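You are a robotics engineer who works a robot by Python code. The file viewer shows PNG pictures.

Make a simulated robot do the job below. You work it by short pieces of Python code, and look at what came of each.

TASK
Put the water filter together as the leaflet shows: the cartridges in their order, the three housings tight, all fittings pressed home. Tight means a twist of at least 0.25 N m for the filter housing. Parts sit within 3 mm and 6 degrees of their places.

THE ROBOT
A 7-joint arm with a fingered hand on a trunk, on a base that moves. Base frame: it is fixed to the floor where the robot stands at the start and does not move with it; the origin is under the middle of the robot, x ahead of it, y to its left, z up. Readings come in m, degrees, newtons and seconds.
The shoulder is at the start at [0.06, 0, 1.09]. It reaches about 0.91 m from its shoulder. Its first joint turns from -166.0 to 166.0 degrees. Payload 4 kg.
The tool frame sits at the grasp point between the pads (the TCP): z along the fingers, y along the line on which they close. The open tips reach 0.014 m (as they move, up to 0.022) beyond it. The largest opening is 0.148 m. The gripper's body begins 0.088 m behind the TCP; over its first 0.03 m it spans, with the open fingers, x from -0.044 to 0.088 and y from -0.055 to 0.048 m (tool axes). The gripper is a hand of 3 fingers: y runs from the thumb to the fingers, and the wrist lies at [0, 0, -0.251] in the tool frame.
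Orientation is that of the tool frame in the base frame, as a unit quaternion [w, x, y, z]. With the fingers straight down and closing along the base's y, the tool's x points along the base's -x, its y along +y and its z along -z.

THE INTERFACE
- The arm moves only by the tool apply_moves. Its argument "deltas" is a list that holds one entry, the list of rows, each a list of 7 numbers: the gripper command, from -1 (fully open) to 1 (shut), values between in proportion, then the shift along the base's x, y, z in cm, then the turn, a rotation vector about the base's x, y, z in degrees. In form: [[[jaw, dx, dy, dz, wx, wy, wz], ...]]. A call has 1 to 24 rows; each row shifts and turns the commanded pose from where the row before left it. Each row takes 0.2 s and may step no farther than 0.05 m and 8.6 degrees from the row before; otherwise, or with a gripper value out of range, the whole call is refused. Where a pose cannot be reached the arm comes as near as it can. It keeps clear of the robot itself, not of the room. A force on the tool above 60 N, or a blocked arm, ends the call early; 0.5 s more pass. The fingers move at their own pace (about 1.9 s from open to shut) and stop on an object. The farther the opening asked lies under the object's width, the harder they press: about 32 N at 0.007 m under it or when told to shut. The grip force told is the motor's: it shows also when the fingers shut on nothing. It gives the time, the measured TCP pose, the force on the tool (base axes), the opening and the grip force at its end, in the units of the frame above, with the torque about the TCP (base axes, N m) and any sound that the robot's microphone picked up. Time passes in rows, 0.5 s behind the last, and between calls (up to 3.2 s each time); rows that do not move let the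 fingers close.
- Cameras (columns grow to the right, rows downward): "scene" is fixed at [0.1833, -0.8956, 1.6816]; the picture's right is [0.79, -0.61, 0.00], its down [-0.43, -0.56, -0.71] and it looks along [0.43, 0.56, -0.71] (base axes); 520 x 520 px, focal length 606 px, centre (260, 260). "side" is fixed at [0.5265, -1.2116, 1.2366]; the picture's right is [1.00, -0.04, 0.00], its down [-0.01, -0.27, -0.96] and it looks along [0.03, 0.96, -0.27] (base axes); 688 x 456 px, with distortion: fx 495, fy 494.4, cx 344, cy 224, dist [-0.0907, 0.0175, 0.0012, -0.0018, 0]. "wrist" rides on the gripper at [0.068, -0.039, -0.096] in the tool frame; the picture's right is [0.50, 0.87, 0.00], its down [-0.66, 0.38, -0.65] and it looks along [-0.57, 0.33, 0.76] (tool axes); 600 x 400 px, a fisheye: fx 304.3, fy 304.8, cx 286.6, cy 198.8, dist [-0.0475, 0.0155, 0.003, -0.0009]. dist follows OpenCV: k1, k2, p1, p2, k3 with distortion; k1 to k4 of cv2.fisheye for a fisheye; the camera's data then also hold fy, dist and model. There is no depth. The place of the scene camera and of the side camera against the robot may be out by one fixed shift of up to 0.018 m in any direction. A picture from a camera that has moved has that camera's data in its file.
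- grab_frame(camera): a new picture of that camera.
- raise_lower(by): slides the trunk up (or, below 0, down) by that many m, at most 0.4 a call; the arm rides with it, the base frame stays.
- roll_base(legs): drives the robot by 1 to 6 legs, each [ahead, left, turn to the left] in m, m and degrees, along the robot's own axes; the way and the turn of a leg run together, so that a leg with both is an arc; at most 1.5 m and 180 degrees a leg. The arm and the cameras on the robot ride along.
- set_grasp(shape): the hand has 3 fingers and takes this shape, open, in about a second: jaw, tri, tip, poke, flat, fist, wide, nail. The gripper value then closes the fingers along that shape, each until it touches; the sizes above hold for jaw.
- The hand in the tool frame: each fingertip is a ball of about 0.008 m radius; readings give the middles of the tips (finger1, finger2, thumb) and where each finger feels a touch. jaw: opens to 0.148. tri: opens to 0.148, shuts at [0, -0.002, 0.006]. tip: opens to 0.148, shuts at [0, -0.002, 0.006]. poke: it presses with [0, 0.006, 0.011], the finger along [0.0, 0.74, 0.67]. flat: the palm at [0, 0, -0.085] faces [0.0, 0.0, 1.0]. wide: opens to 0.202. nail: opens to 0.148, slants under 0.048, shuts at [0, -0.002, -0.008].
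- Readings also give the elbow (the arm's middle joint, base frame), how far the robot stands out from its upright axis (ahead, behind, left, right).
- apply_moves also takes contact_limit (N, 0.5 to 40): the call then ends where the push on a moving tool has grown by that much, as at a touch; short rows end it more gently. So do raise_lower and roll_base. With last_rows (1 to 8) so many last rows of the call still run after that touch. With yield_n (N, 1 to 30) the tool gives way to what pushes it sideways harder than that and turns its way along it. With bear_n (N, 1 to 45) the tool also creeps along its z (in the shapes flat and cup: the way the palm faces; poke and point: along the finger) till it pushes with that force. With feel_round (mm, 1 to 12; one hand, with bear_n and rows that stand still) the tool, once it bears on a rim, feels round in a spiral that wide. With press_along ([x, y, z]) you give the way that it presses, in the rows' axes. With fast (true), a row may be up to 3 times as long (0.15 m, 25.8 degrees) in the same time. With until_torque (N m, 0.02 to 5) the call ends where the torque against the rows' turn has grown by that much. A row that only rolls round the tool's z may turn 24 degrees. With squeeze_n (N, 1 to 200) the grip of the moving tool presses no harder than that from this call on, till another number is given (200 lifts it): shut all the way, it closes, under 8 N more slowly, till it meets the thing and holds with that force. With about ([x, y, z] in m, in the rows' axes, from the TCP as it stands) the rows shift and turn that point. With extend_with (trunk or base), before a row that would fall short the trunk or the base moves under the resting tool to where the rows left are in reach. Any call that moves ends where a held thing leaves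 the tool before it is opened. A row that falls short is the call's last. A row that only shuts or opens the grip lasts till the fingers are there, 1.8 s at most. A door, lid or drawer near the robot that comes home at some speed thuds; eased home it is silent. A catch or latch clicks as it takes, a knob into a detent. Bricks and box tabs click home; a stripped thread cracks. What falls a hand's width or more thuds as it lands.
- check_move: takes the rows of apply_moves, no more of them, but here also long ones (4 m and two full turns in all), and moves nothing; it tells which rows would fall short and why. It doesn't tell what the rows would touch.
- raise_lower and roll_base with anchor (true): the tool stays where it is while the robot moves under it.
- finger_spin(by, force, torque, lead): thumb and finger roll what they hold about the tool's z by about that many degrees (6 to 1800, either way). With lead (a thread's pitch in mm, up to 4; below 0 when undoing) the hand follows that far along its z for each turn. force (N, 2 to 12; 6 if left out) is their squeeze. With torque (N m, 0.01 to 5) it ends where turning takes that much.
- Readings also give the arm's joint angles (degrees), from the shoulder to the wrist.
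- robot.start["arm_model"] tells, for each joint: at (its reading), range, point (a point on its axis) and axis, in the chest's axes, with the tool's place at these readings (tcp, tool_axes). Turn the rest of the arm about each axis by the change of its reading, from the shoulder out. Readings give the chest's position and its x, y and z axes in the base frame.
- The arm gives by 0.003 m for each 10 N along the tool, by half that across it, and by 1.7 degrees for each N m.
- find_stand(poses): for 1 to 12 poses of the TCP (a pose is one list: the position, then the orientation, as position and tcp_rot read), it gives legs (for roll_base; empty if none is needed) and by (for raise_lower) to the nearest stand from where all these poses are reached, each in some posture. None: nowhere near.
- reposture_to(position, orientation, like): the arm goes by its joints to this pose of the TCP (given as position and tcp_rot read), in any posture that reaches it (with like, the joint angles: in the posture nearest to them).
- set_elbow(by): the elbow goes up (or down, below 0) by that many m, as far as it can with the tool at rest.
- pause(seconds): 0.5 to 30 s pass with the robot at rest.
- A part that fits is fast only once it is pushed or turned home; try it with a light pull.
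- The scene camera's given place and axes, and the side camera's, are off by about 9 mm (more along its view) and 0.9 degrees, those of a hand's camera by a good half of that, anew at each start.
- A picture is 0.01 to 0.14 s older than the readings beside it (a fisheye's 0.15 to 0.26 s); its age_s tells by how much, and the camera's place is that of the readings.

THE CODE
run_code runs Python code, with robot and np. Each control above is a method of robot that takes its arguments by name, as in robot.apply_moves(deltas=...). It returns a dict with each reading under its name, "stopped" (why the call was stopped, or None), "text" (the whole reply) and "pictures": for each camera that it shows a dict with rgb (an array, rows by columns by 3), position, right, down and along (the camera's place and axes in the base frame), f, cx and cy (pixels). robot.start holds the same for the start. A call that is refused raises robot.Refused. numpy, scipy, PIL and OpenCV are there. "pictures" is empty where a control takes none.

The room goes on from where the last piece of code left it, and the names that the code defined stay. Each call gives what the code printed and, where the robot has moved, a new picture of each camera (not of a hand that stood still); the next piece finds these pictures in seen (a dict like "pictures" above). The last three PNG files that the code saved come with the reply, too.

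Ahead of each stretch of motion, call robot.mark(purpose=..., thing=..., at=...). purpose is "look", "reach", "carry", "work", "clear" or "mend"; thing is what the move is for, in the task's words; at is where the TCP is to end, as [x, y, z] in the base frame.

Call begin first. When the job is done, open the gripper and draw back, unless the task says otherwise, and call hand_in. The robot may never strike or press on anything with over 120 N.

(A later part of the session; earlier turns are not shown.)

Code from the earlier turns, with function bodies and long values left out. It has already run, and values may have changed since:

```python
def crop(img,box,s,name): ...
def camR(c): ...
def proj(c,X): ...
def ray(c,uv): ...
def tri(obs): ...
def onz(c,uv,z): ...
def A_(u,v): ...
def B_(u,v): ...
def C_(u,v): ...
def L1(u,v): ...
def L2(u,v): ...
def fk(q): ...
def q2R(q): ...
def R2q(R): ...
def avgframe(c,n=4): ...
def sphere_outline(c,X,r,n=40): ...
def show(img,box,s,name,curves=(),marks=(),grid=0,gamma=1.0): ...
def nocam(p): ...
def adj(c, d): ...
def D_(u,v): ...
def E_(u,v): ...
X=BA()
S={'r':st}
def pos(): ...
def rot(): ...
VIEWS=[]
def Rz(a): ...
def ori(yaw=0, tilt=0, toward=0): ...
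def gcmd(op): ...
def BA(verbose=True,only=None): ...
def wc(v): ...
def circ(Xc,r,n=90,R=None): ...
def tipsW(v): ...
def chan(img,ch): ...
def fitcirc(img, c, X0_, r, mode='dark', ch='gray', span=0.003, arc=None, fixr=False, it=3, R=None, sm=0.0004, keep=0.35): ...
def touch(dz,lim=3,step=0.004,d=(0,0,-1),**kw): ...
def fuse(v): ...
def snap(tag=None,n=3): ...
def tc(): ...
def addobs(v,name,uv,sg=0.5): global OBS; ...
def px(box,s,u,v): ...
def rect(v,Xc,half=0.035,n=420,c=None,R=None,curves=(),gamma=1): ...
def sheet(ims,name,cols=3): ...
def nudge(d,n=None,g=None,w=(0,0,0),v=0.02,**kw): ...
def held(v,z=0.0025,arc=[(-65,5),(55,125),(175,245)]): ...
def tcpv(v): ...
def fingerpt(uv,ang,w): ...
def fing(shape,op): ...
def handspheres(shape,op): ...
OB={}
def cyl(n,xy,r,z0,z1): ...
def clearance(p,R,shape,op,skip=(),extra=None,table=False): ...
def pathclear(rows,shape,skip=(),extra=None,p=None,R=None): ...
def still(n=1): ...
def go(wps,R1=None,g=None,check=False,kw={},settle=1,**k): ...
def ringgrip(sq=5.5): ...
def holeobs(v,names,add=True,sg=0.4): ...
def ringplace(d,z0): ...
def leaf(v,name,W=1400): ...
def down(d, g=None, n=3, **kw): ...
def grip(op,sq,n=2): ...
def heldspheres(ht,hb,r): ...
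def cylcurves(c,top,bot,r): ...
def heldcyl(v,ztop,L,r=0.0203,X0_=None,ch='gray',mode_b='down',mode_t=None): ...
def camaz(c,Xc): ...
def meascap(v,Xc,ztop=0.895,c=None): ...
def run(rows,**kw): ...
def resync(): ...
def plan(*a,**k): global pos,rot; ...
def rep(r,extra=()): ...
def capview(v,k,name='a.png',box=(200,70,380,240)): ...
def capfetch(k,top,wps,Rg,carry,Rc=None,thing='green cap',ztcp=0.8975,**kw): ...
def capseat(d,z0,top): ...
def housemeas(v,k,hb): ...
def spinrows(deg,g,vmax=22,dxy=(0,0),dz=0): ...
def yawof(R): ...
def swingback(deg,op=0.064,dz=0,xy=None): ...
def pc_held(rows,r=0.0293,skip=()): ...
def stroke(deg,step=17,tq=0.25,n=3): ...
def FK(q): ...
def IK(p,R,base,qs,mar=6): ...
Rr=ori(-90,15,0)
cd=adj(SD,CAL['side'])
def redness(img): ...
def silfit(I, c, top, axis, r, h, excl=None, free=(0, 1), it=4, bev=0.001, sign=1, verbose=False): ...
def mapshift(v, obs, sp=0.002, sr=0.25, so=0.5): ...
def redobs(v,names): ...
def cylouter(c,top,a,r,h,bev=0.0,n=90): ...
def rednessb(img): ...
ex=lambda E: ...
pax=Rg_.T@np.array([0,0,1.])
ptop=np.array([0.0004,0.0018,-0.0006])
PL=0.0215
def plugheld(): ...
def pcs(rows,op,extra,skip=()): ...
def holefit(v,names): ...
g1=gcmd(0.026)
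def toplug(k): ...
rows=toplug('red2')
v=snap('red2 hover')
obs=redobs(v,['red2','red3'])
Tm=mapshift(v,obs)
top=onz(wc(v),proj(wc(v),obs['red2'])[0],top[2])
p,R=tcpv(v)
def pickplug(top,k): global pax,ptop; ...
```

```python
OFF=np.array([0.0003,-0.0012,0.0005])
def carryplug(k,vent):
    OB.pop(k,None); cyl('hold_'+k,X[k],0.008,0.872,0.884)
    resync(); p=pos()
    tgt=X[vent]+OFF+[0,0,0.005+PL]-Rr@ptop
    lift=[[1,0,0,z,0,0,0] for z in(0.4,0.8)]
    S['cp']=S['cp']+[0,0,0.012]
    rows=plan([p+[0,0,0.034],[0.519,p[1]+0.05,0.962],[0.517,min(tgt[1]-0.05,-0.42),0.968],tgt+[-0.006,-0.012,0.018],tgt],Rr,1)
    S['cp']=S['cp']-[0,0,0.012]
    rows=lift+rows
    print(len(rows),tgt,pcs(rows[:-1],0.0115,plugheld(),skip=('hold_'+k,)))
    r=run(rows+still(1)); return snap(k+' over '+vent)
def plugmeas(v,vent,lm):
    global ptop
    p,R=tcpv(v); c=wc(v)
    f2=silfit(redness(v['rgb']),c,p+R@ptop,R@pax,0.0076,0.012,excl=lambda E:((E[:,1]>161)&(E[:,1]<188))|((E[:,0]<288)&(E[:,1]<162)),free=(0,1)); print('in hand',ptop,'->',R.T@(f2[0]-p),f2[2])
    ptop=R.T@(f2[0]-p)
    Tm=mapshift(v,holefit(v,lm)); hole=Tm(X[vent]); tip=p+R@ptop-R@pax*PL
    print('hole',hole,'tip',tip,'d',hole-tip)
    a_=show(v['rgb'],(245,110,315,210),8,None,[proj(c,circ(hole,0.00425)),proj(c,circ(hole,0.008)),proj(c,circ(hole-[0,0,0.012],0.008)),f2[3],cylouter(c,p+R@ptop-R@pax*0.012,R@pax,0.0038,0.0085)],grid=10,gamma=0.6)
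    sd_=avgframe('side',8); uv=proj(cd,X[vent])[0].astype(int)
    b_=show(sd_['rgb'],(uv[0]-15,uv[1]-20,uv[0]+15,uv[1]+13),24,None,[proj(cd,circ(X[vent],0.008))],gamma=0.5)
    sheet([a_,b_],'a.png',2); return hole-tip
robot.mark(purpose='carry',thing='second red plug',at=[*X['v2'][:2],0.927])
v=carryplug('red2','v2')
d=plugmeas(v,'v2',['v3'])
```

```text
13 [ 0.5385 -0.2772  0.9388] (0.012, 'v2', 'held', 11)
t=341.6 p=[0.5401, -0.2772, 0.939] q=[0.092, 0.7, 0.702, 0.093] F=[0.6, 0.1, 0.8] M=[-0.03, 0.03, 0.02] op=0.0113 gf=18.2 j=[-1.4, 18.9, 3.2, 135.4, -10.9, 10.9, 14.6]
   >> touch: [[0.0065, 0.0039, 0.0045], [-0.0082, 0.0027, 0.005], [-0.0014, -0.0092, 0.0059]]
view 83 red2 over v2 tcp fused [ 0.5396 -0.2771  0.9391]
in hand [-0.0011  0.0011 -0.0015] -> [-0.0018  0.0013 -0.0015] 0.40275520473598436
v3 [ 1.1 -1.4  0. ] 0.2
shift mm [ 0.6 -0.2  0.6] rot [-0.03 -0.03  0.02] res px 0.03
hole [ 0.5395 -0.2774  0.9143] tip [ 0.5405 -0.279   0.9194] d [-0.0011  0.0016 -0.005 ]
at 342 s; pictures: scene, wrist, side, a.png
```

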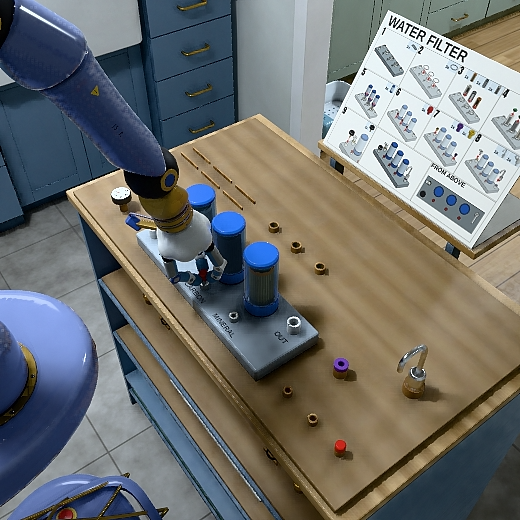

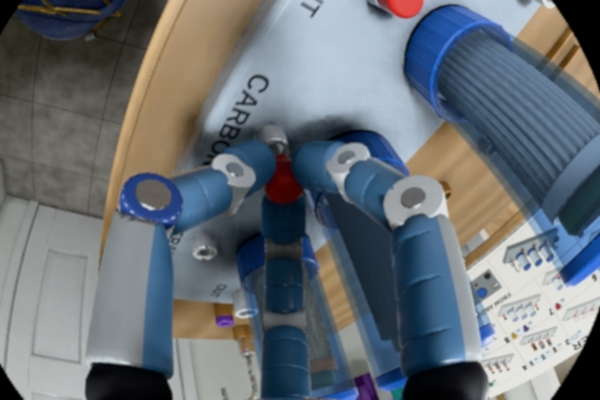

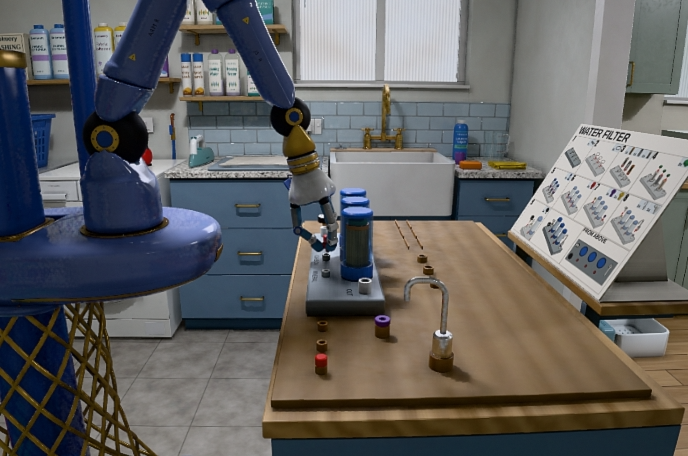

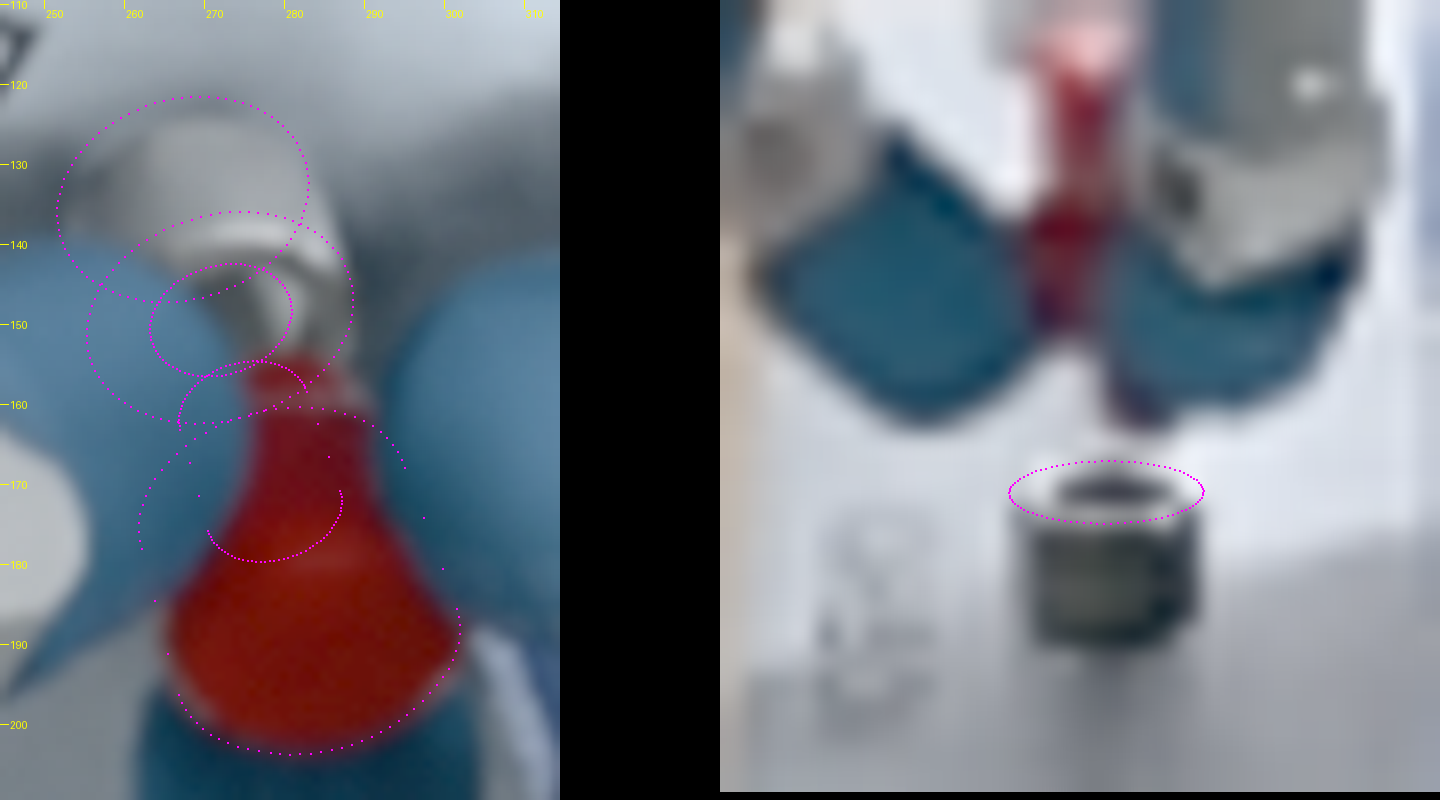

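```python
z0=tcpv(v)[0][2]
r=run([[1,-0.17,0.03,-0.15,0,0,0]]+[[1,0,0,-0.22,0,0,0]]*7,contact_limit=4)
v=snap('plug2 touch'); p,R=tcpv(v); c=wc(v); print('went down',z0-p[2], r['fingertips'])
def pluglook(v,vent):
    p,R=tcpv(v); c=wc(v); sd_=avgframe('side',8); uv=proj(cd,X[vent])[0].astype(int)
    a_=show(v['rgb'],(250,125,320,210),9,None,[cylouter(c,p+R@ptop,R@pax,0.0076,0.012,0.001)],grid=10,gamma=0.6)
    b_=show(sd_['rgb'],(uv[0]-15,uv[1]-18,uv[0]+15,uv[1]+13),24,None,[proj(cd,circ(X[vent],0.008))],gamma=0.5)
    sheet([a_,b_],'a.png',2)
pluglook(v,'v2')
```

```text
t=343.9 p=[0.5378, -0.2764, 0.9254] q=[0.092, 0.7, 0.702, 0.093] F=[-0.4, 0.4, 1.7] M=[0.0, 0.03, -0.01] op=0.0117 gf=18.0 j=[-2.9, 21.1, 1.6, 136.0, -11.6, 8.2, 15.5]
   >> touch: [[0.006, 0.0028, 0.0054], [-0.0081, 0.0027, 0.0054], [-0.0012, -0.009, 0.0067]]
   >> stopped in row 8: the force on the tool changed by as much as was asked; the commanded pose now lies on the row's line, as far along as the tool got
view 84 plug2 touch tcp fused [ 0.5373 -0.2768  0.925 ]
went down 0.014079142797597477 [[0.01, 0.0065, 0.0046], [-0.0124, 0.0062, 0.0051], [0.0003, -0.0129, 0.0059]]
at 344 s; pictures: scene, wrist, side, a.png
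```

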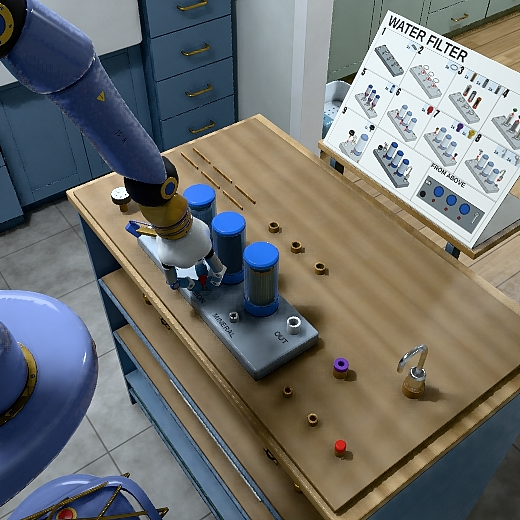

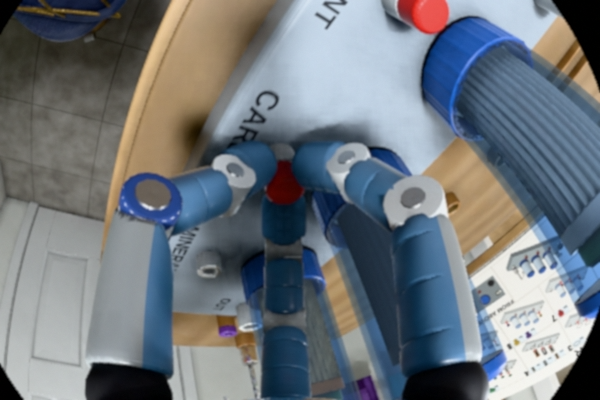

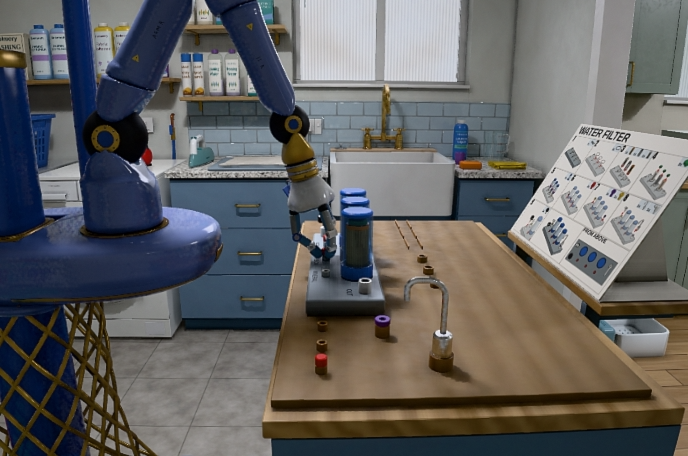

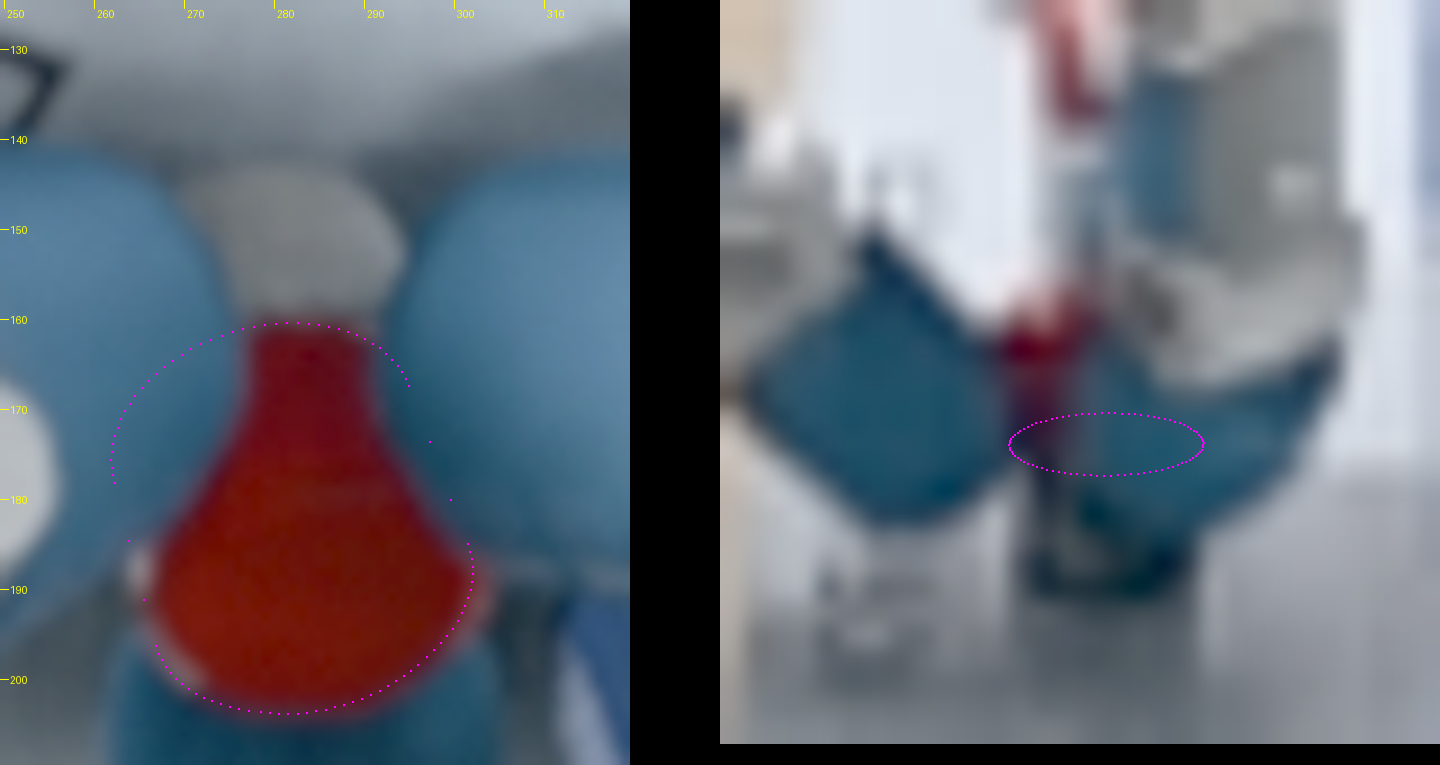

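```python
robot.mark(purpose='work',thing='second red plug',at=[0.5378,-0.2764,0.923])
r=run([[1,0,0,-0.15,0,0,0]]*3+[[1,0,0,-0.1,0,0,0]],contact_limit=14)
```

```text
t=345.0 p=[0.5376, -0.2765, 0.925] q=[0.092, 0.7, 0.702, 0.093] F=[-0.5, -1.9, 10.6] M=[-0.05, 0.03, -0.03] op=0.0125 gf=18.2 j=[-3.4, 21.5, 1.2, 135.9, -11.6, 7.8, 15.7]
   >> touch: [[0.0058, 0.0039, 0.0039], [-0.0087, 0.0045, 0.0051], [-0.0008, -0.008, 0.0066]]
   >> heard: snap
at 345 s; pictures: scene, wrist, side
```

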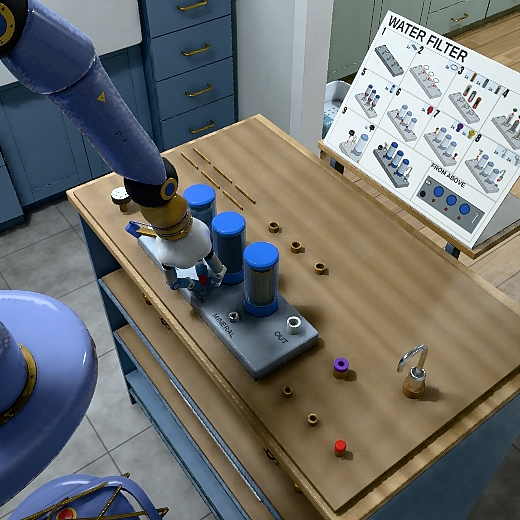

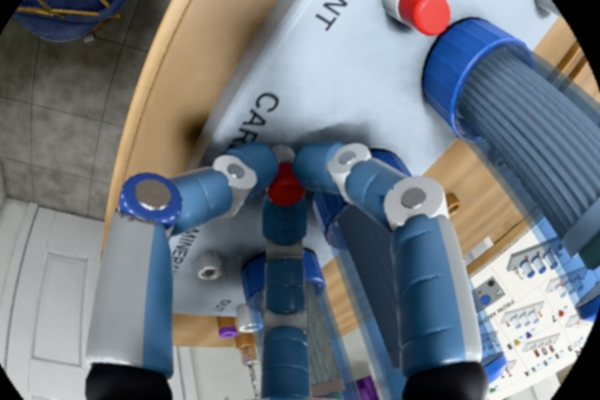

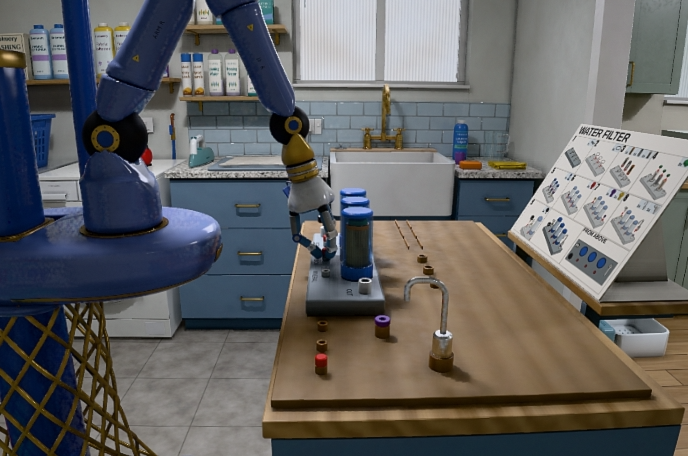

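```python
def pulltest(target=3.5,k=2.45):
    F=S['r']['wrist_force'][2]; d=(F+target)/k*0.1
    r=run([[1,0,0,d*0.5,0,0,0],[1,0,0,d*0.35,0,0,0],[1,0,0,d*0.15,0,0,0]]+still(2)); return r['mean force'][2] if 'mean force' in r else r['wrist_force'][2]
Fz=pulltest(); print(Fz)
if Fz<-2:
    cyl('v2',X['v2'],0.008,0.902,0.927)
    robot.mark(purpose='clear',thing='second red plug',at=[0.533,-0.28,0.96])
    r=run([[gcmd(0.026),0,0,0,0,0,0]]); resync()
    rows=toplug('red3'); print(len(rows),pathclear(rows,'tip'),pathclear(rows,'tip',skip=('v2',)))
    robot.mark(purpose='reach',thing='third red plug',at=[0.528,-0.638,0.896])
    r=run(rows+[[rows[-1][0],0,0,0,0,0,0]])
    v=snap('red3 hover')
    obs=redobs(v,['red3']); print({k:np.round((obs[k]-X[k])*1000,1) for k in obs})
    top=onz(wc(v),proj(wc(v),obs['red3'])[0],0.8968); p,R=tcpv(v); print(top,p)
```

```text
t=346.0 p=[0.5367, -0.2771, 0.9257] q=[0.095, 0.7, 0.702, 0.09] F=[0.2, -1.1, -4.4] M=[0.02, 0.13, 0.01] op=0.0118 gf=18.6 j=[-4.2, 21.1, 0.5, 136.0, -11.8, 8.0, 16.0]
   >> mean force: [0.13, -0.79, -4.2]
   >> touch: [[0.0061, 0.0035, 0.0046], [-0.0081, 0.0042, 0.0051], [-0.0011, -0.0076, 0.0055]]
-4.2
t=347.8 p=[0.5367, -0.2771, 0.9255] q=[0.095, 0.7, 0.702, 0.092] F=[0.6, 0.6, -0.1] M=[-0.04, 0.01, 0.01] op=0.027 gf=0.0 j=[-4.4, 21.2, 0.3, 136.1, -11.9, 7.7, 16.1]
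   >> mean force: [-0.29, -0.13, 0.31]
12 (0.0033, 'v2', 'f22', 0) (0.0087, 'plate', 'th2', 0)
t=350.8 p=[0.5273, -0.637, 0.9201] q=[0.092, 0.703, 0.699, 0.094] F=[-0.5, -0.1, -0.1] M=[-0.03, 0.01, 0.02] op=0.0302 gf=0.1 j=[61.0, 37.6, 16.7, 106.6, 2.6, 26.9, -50.4]
view 85 red3 hover tcp fused [ 0.5274 -0.6376  0.9204]
{'red3': array([-0., -2.,  0.])}
[ 0.5273 -0.6367  0.8968] [ 0.5274 -0.6376  0.9204]
at 351 s; pictures: scene, wrist, side
```

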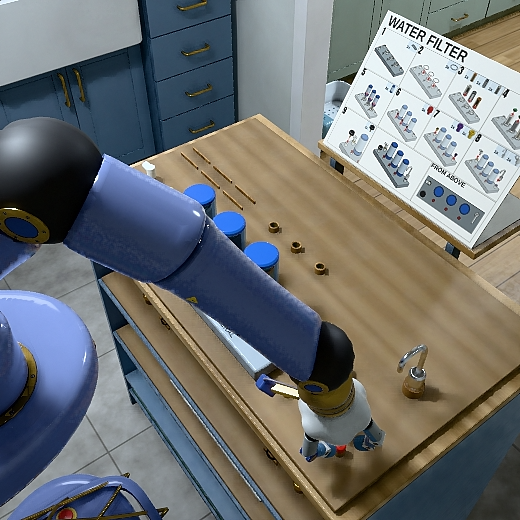

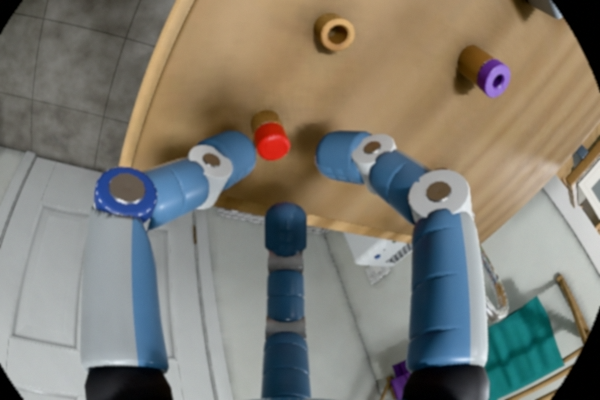

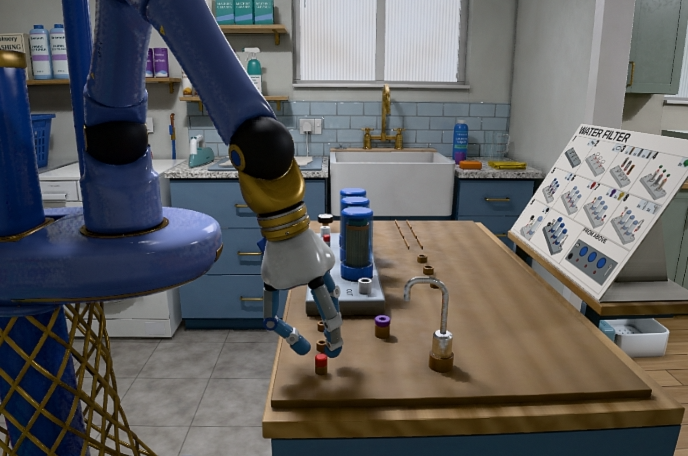

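```python
pickplug(top+[0,-0.0004,0.0005],'red3')
if 0.009<S['r']['opening']<0.014:
    robot.mark(purpose='carry',thing='third red plug',at=[*X['v3'][:2],0.927])
    OFF=np.array([-0.0008,-0.0006,0.0005])
    v=carryplug('red3','v3')
    d=plugmeas(v,'v3',['portOUT'])
```

```text
t=353.0 p=[0.5268, -0.636, 0.8977] q=[0.092, 0.703, 0.699, 0.094] F=[-1.1, -0.8, 0.4] M=[0.01, 0.02, 0.0] op=0.0102 gf=12.4 j=[60.8, 40.3, 16.4, 107.2, 2.3, 23.6, -50.8]
   >> mean force: [-0.1, -0.2, 0.26]
   >> touch: [[0.0062, 0.0023, 0.0051], [-0.0085, 0.0037, 0.0056], [-0.0016, -0.0076, 0.0068]]
[[0.0106, 0.007, 0.0052], [-0.0116, 0.0072, 0.0064], [-0.0004, -0.0127, 0.006]]
view 86 red3 gripped tcp fused [ 0.5263 -0.6357  0.8975]
(array([ 0.5282, -0.6374,  0.8973]), 0.0076, 0.4031661510718311) [-0.0018  0.0018  0.0007] [ 0.0021  0.2617 -0.9651]
12 [ 0.5345 -0.3658  0.9408] (0.0124, 'v3', 'held', 10)
t=355.9 p=[0.5359, -0.3644, 0.9403] q=[0.092, 0.701, 0.701, 0.091] F=[-0.4, -0.4, 0.1] M=[0.01, -0.03, -0.03] op=0.0107 gf=12.7 j=[20.7, 19.2, 9.9, 134.9, -1.5, 11.6, -10.4]
   >> touch: [[0.0057, 0.0034, 0.0054], [-0.0082, 0.004, 0.0064], [-0.0013, -0.0083, 0.0063]]
view 87 red3 over v3 tcp fused [ 0.5356 -0.3648  0.94  ]
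in hand [-0.0018  0.0018  0.0007] -> [-0.0024  0.0023  0.0009] 0.4070347551905902
portOUT [ 0.1 -0.   0. ] 0.19
shift mm [0. 0. 0.] rot [-0. -0.  0.] res px 0.0
hole [ 0.5373 -0.3669  0.9136] tip [ 0.538  -0.3673  0.9183] d [-0.0006  0.0004 -0.0047]
at 356 s; pictures: scene, wrist, side, a.png
```

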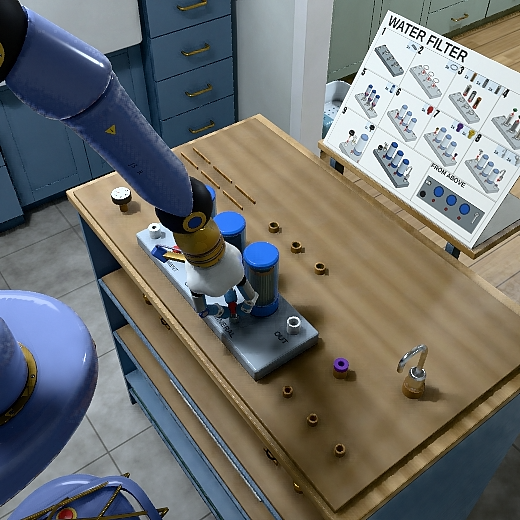

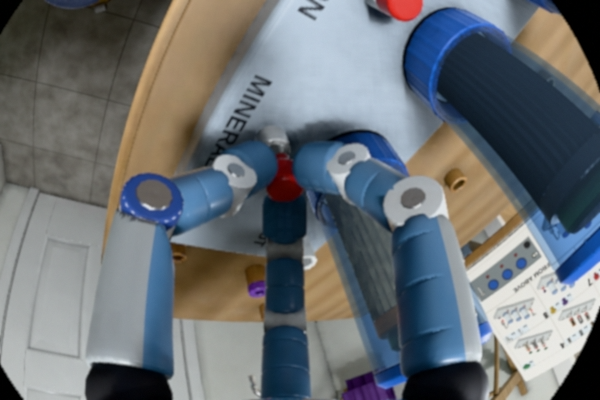

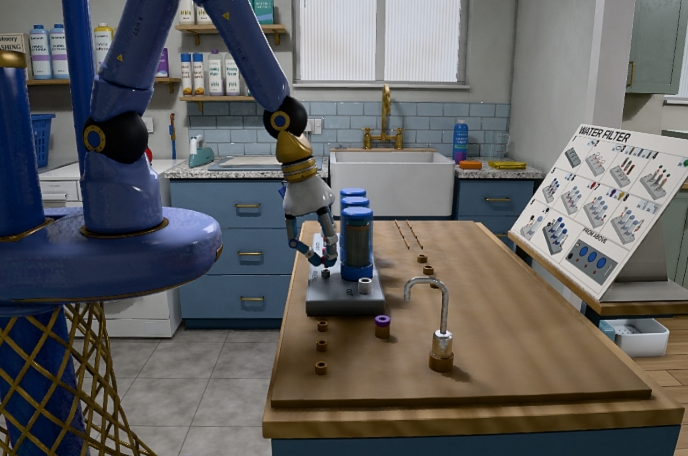

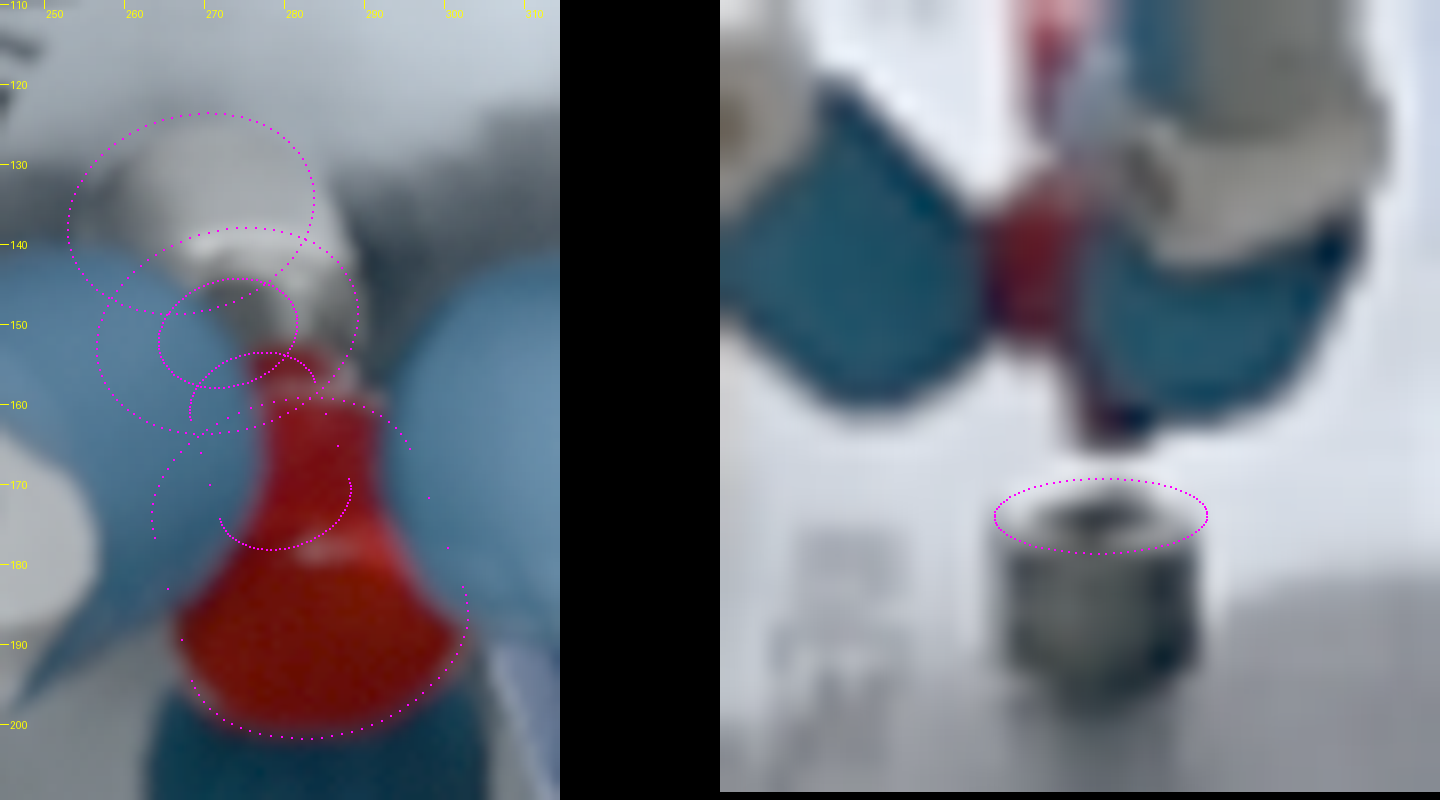

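```python
z0=tcpv(v)[0][2]
r=run([[1,-0.09,-0.04,-0.15,0,0,0]]+[[1,0,0,-0.22,0,0,0]]*7,contact_limit=4)
v=snap('plug3 touch'); p,R=tcpv(v); c=wc(v); print('went down',z0-p[2], r['fingertips'])
pluglook(v,'v3')
```

```text
t=358.1 p=[0.5329, -0.3667, 0.927] q=[0.092, 0.701, 0.701, 0.091] F=[0.6, 0.2, 1.2] M=[-0.01, -0.02, -0.05] op=0.0112 gf=16.2 j=[20.5, 21.3, 9.3, 135.3, -1.8, 9.1, -10.5]
   >> touch: [[0.0061, 0.0029, 0.0055], [-0.0087, 0.0041, 0.0061], [-0.0014, -0.0076, 0.0061]]
   >> stopped in row 8: the force on the tool changed by as much as was asked; the commanded pose now lies on the row's line, as far along as the tool got
view 88 plug3 touch tcp fused [ 0.5334 -0.3665  0.9274]
went down 0.012684498433222058 [[0.0101, 0.0056, 0.005], [-0.0116, 0.0072, 0.0064], [0.0, -0.012, 0.0052]]
at 358 s; pictures: scene, wrist, side, a.png
```

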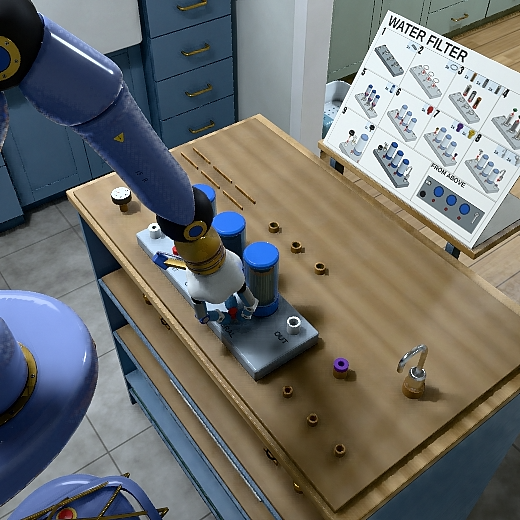

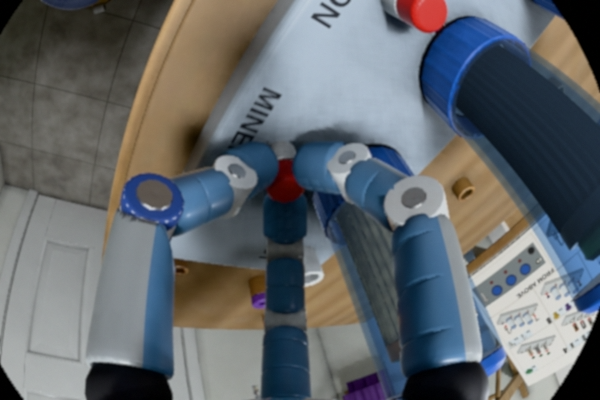

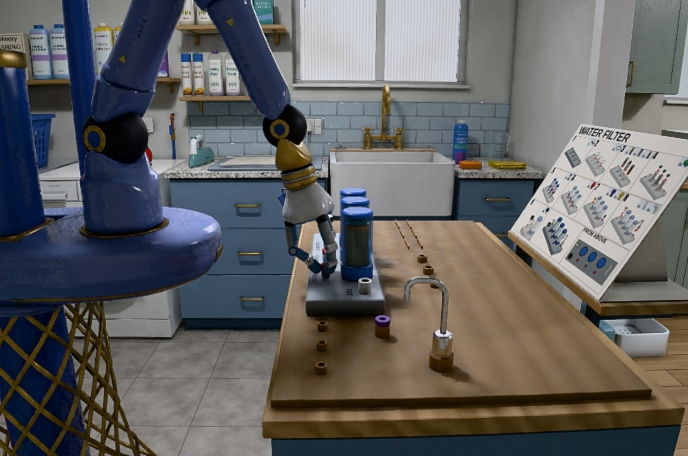

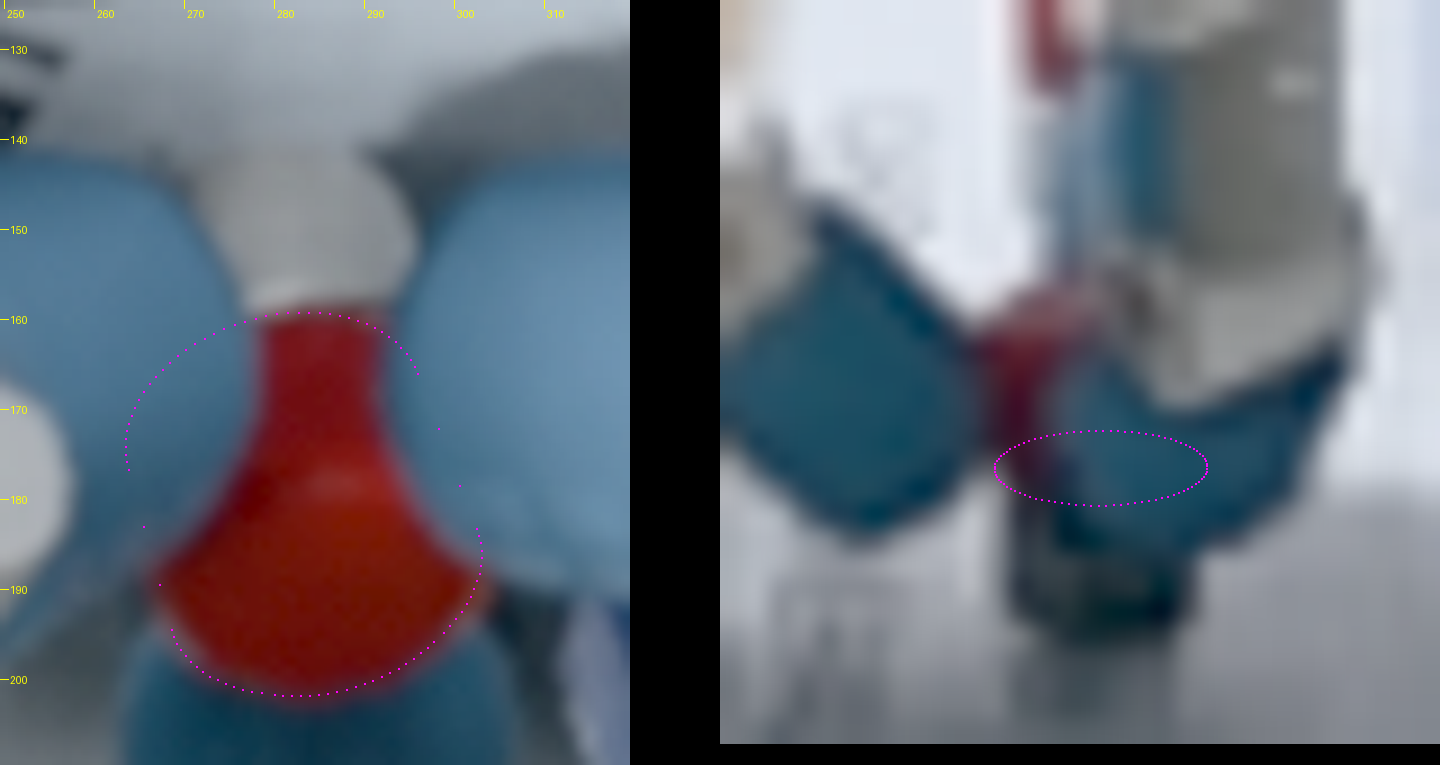

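```python
robot.mark(purpose='work',thing='third red plug',at=[0.5345,-0.3665,0.924])
r=run([[1,0.06,0,-0.15,0,0,0]]*2+[[1,0,0,-0.15,0,0,0]]*2+[[1,0,0,-0.05,0,0,0]],contact_limit=14)
if 'snap' in r['text']: Fz=pulltest(); print(Fz)
v=snap('plug3 pressed'); pluglook(v,'v3')
```

```text
t=359.6 p=[0.5344, -0.3671, 0.9249] q=[0.093, 0.701, 0.701, 0.091] F=[-0.7, 0.5, 13.7] M=[-0.02, 0.03, 0.0] op=0.012 gf=18.0 j=[20.0, 21.9, 8.9, 135.3, -1.9, 8.4, -10.3]
   >> touch: [[0.0056, 0.0038, 0.0044], [-0.0079, 0.0046, 0.0053], [-0.0004, -0.0074, 0.0062]]
   >> heard: snap
t=361.1 p=[0.534, -0.366, 0.9263] q=[0.091, 0.701, 0.702, 0.09] F=[2.7, 1.9, -3.5] M=[0.0, 0.07, -0.01] op=0.0112 gf=18.0 j=[20.5, 21.5, 9.4, 135.2, -1.8, 9.2, -10.5]
   >> mean force: [2.07, 1.79, -3.9]
   >> touch: [[0.0062, 0.0034, 0.0054], [-0.0082, 0.0045, 0.0062], [-0.0009, -0.0072, 0.0058]]
-3.9
view 89 plug3 pressed tcp fused [ 0.5339 -0.3664  0.9262]
at 361 s; pictures: scene, wrist, side, a.png
```

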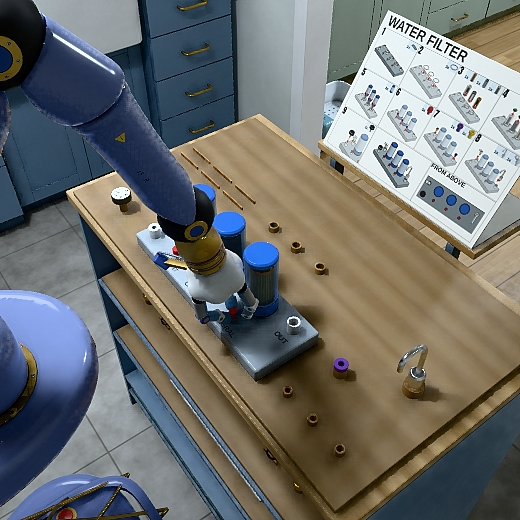

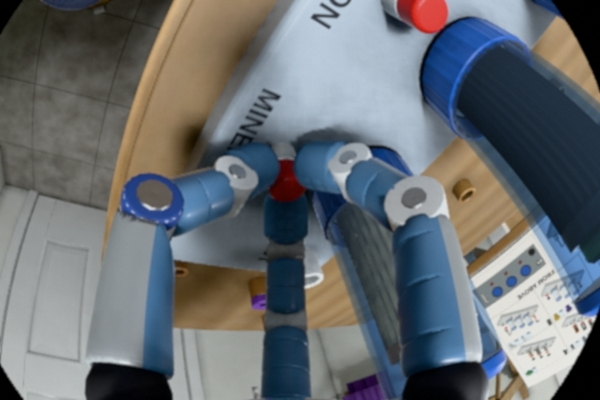

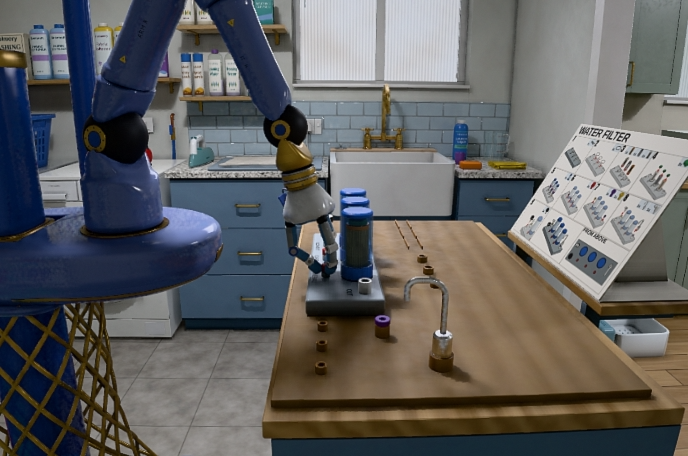

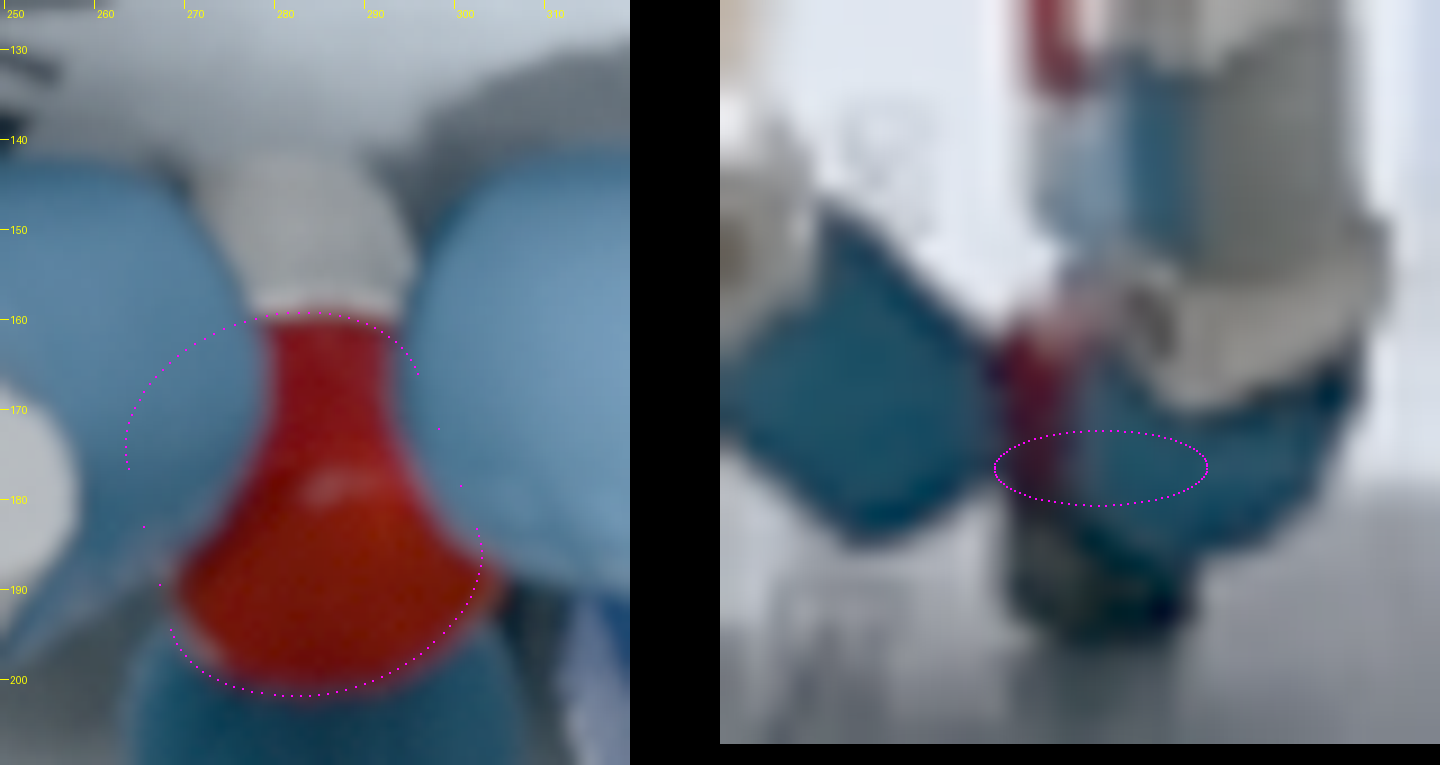

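```python
cyl('v3',X['v3'],0.008,0.902,0.927)
vv=VIEWS[85]; c=wc(vv); k='purple'; uv=proj(c,X[k])[0].astype(int); print(X['purple'],X['yellow'],X['portIN'],X['portOUT'])
o=np.array([0,-0.001,0.0012])
a_=show(vv['rgb'],(uv[0]-50,uv[1]-45,uv[0]+30,uv[1]+35),9,None,[proj(c,circ(X[k]+o-[0,0,h],0.011)) for h in(0,0.010,0.028)],grid=10)
sd_=avgframe('side',8); uv=proj(cd,X[k])[0].astype(int)
b_=show(sd_['rgb'],(uv[0]-15,uv[1]-10,uv[0]+15,uv[1]+26),20,None,[proj(cd,circ(X[k]-[0,0,h],0.011)) for h in(0,0.010,0.028)],gamma=0.7)
sheet([a_,b_],'a.png',2)
for k,az,yaws in(('portOUT',97,(7,-10,-20,-30)),('portIN',261,(-69,-50,-40,-30))):
    for y in yaws:
        for al in(5,7):
            R=ori(y,al,az); print(k,y,al,clearance(np.r_[X[k][:2],0.9285]-R[:,2]*0.005,R,'tip',0.034,skip=(k,)))
```

```text
[ 0.6196 -0.538   0.8998] [ 0.6297 -0.0084  0.8993] [ 0.6079 -0.1132  0.9238] [ 0.6016 -0.4428  0.9238]
portOUT 7 5 [(0.0095, 'H3', 'body'), (0.0143, 'plate', 'th2'), (0.0282, 'H3r', 'f22')]
portOUT 7 7 [(0.0132, 'H3', 'body'), (0.0135, 'plate', 'th2'), (0.0282, 'H3r', 'f22')]
portOUT -10 5 [(0.0096, 'H3', 'body'), (0.0144, 'plate', 'th2'), (0.0217, 'H3r', 'f12')]
portOUT -10 7 [(0.0133, 'H3', 'body'), (0.0136, 'plate', 'th2'), (0.0219, 'H3r', 'f12')]
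portOUT -20 5 [(0.0061, 'H3', 'f11'), (0.0146, 'plate', 'th2'), (0.0183, 'H3r', 'f12')]
portOUT -20 7 [(0.0075, 'H3', 'f11'), (0.0138, 'plate', 'th2'), (0.0186, 'H3r', 'f12')]
portOUT -30 5 [(-0.0027, 'H3', 'f11'), (0.0148, 'plate', 'th2'), (0.0156, 'H3r', 'f12')]
portOUT -30 7 [(-0.0011, 'H3', 'f11'), (0.0141, 'plate', 'th2'), (0.0159, 'H3r', 'f12')]
portIN -69 5 [(0.0096, 'H1', 'body'), (0.0143, 'plate', 'f12'), (0.0264, 'portG', 'th2')]
portIN -69 7 [(0.0133, 'H1', 'body'), (0.0135, 'plate', 'f12'), (0.0265, 'portG', 'th2')]
portIN -50 5 [(0.0096, 'H1', 'body'), (0.0144, 'plate', 'f12'), (0.0211, 'H1r', 'th2')]
portIN -50 7 [(0.0133, 'H1', 'body'), (0.0136, 'plate', 'f12'), (0.0213, 'H1r', 'th2')]
portIN -40 5 [(0.0044, 'H1', 'th1'), (0.0146, 'plate', 'f12'), (0.0179, 'H1r', 'th2')]
portIN -40 7 [(0.0059, 'H1', 'th1'), (0.0138, 'plate', 'f12'), (0.0181, 'H1r', 'th2')]
portIN -30 5 [(-0.0041, 'H1', 'th1'), (0.0148, 'plate', 'f12'), (0.0153, 'H1r', 'th2')]
portIN -30 7 [(-0.0025, 'H1', 'th1'), (0.0141, 'plate', 'f12'), (0.0156, 'H1r', 'th2')]
at 361 s; pictures: a.png
```

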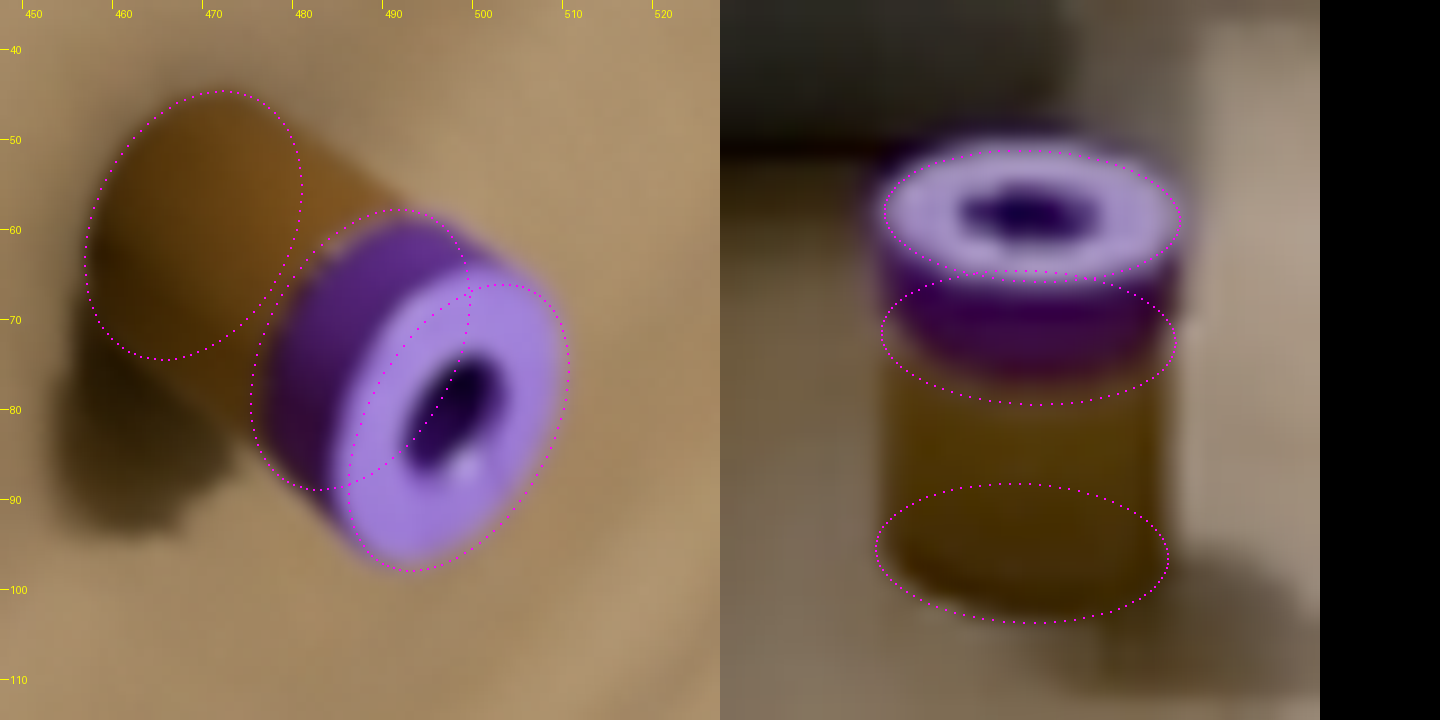

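```python
robot.mark(purpose='clear',thing='third red plug',at=[0.53,-0.37,0.96])
r=run([[gcmd(0.026),0,0,0,0,0,0]]); resync(); p=pos()
Rc=ori(-3,4,97)
hov=np.r_[X['purple'][:2]+[0,-0.001],0.9195]-Rc[:,2]*0.006
rows=plan([p+[-0.004,0,0.026],[0.512,-0.41,0.975],[0.545,-0.49,0.972],hov+[-0.012,0.004,0.025],hov],Rc,gcmd(0.036),gspan=(0.4,0.9),rspan=(0.22,0.95))
print(len(rows),pathclear(rows,'tip'),pathclear(rows,'tip',skip=('v3','plate')),pathclear(rows,'tip',skip=('v3','plate','purple')))
print(robot.check_move(deltas=[rows])['text'])
```

```text
t=362.7 p=[0.5341, -0.3661, 0.9261] q=[0.092, 0.7, 0.702, 0.091] F=[0.0, -0.8, 0.5] M=[-0.01, -0.02, 0.03] op=0.0265 gf=0.1 j=[20.3, 21.6, 9.2, 135.2, -1.8, 8.9, -10.4]
   >> mean force: [0.2, 0.49, 0.52]
18 (0.0021, 'v3', 'f22', 0) (0.0094, 'H3', 'body', 0) (0.0094, 'H3', 'body', 0)
every row is in reach
fingertips at the last pose, as now bent (base frame): [[0.602, -0.529, 0.922], [0.638, -0.531, 0.922], [0.618, -0.561, 0.92]]
at 363 s; pictures: scene, wrist, side
```

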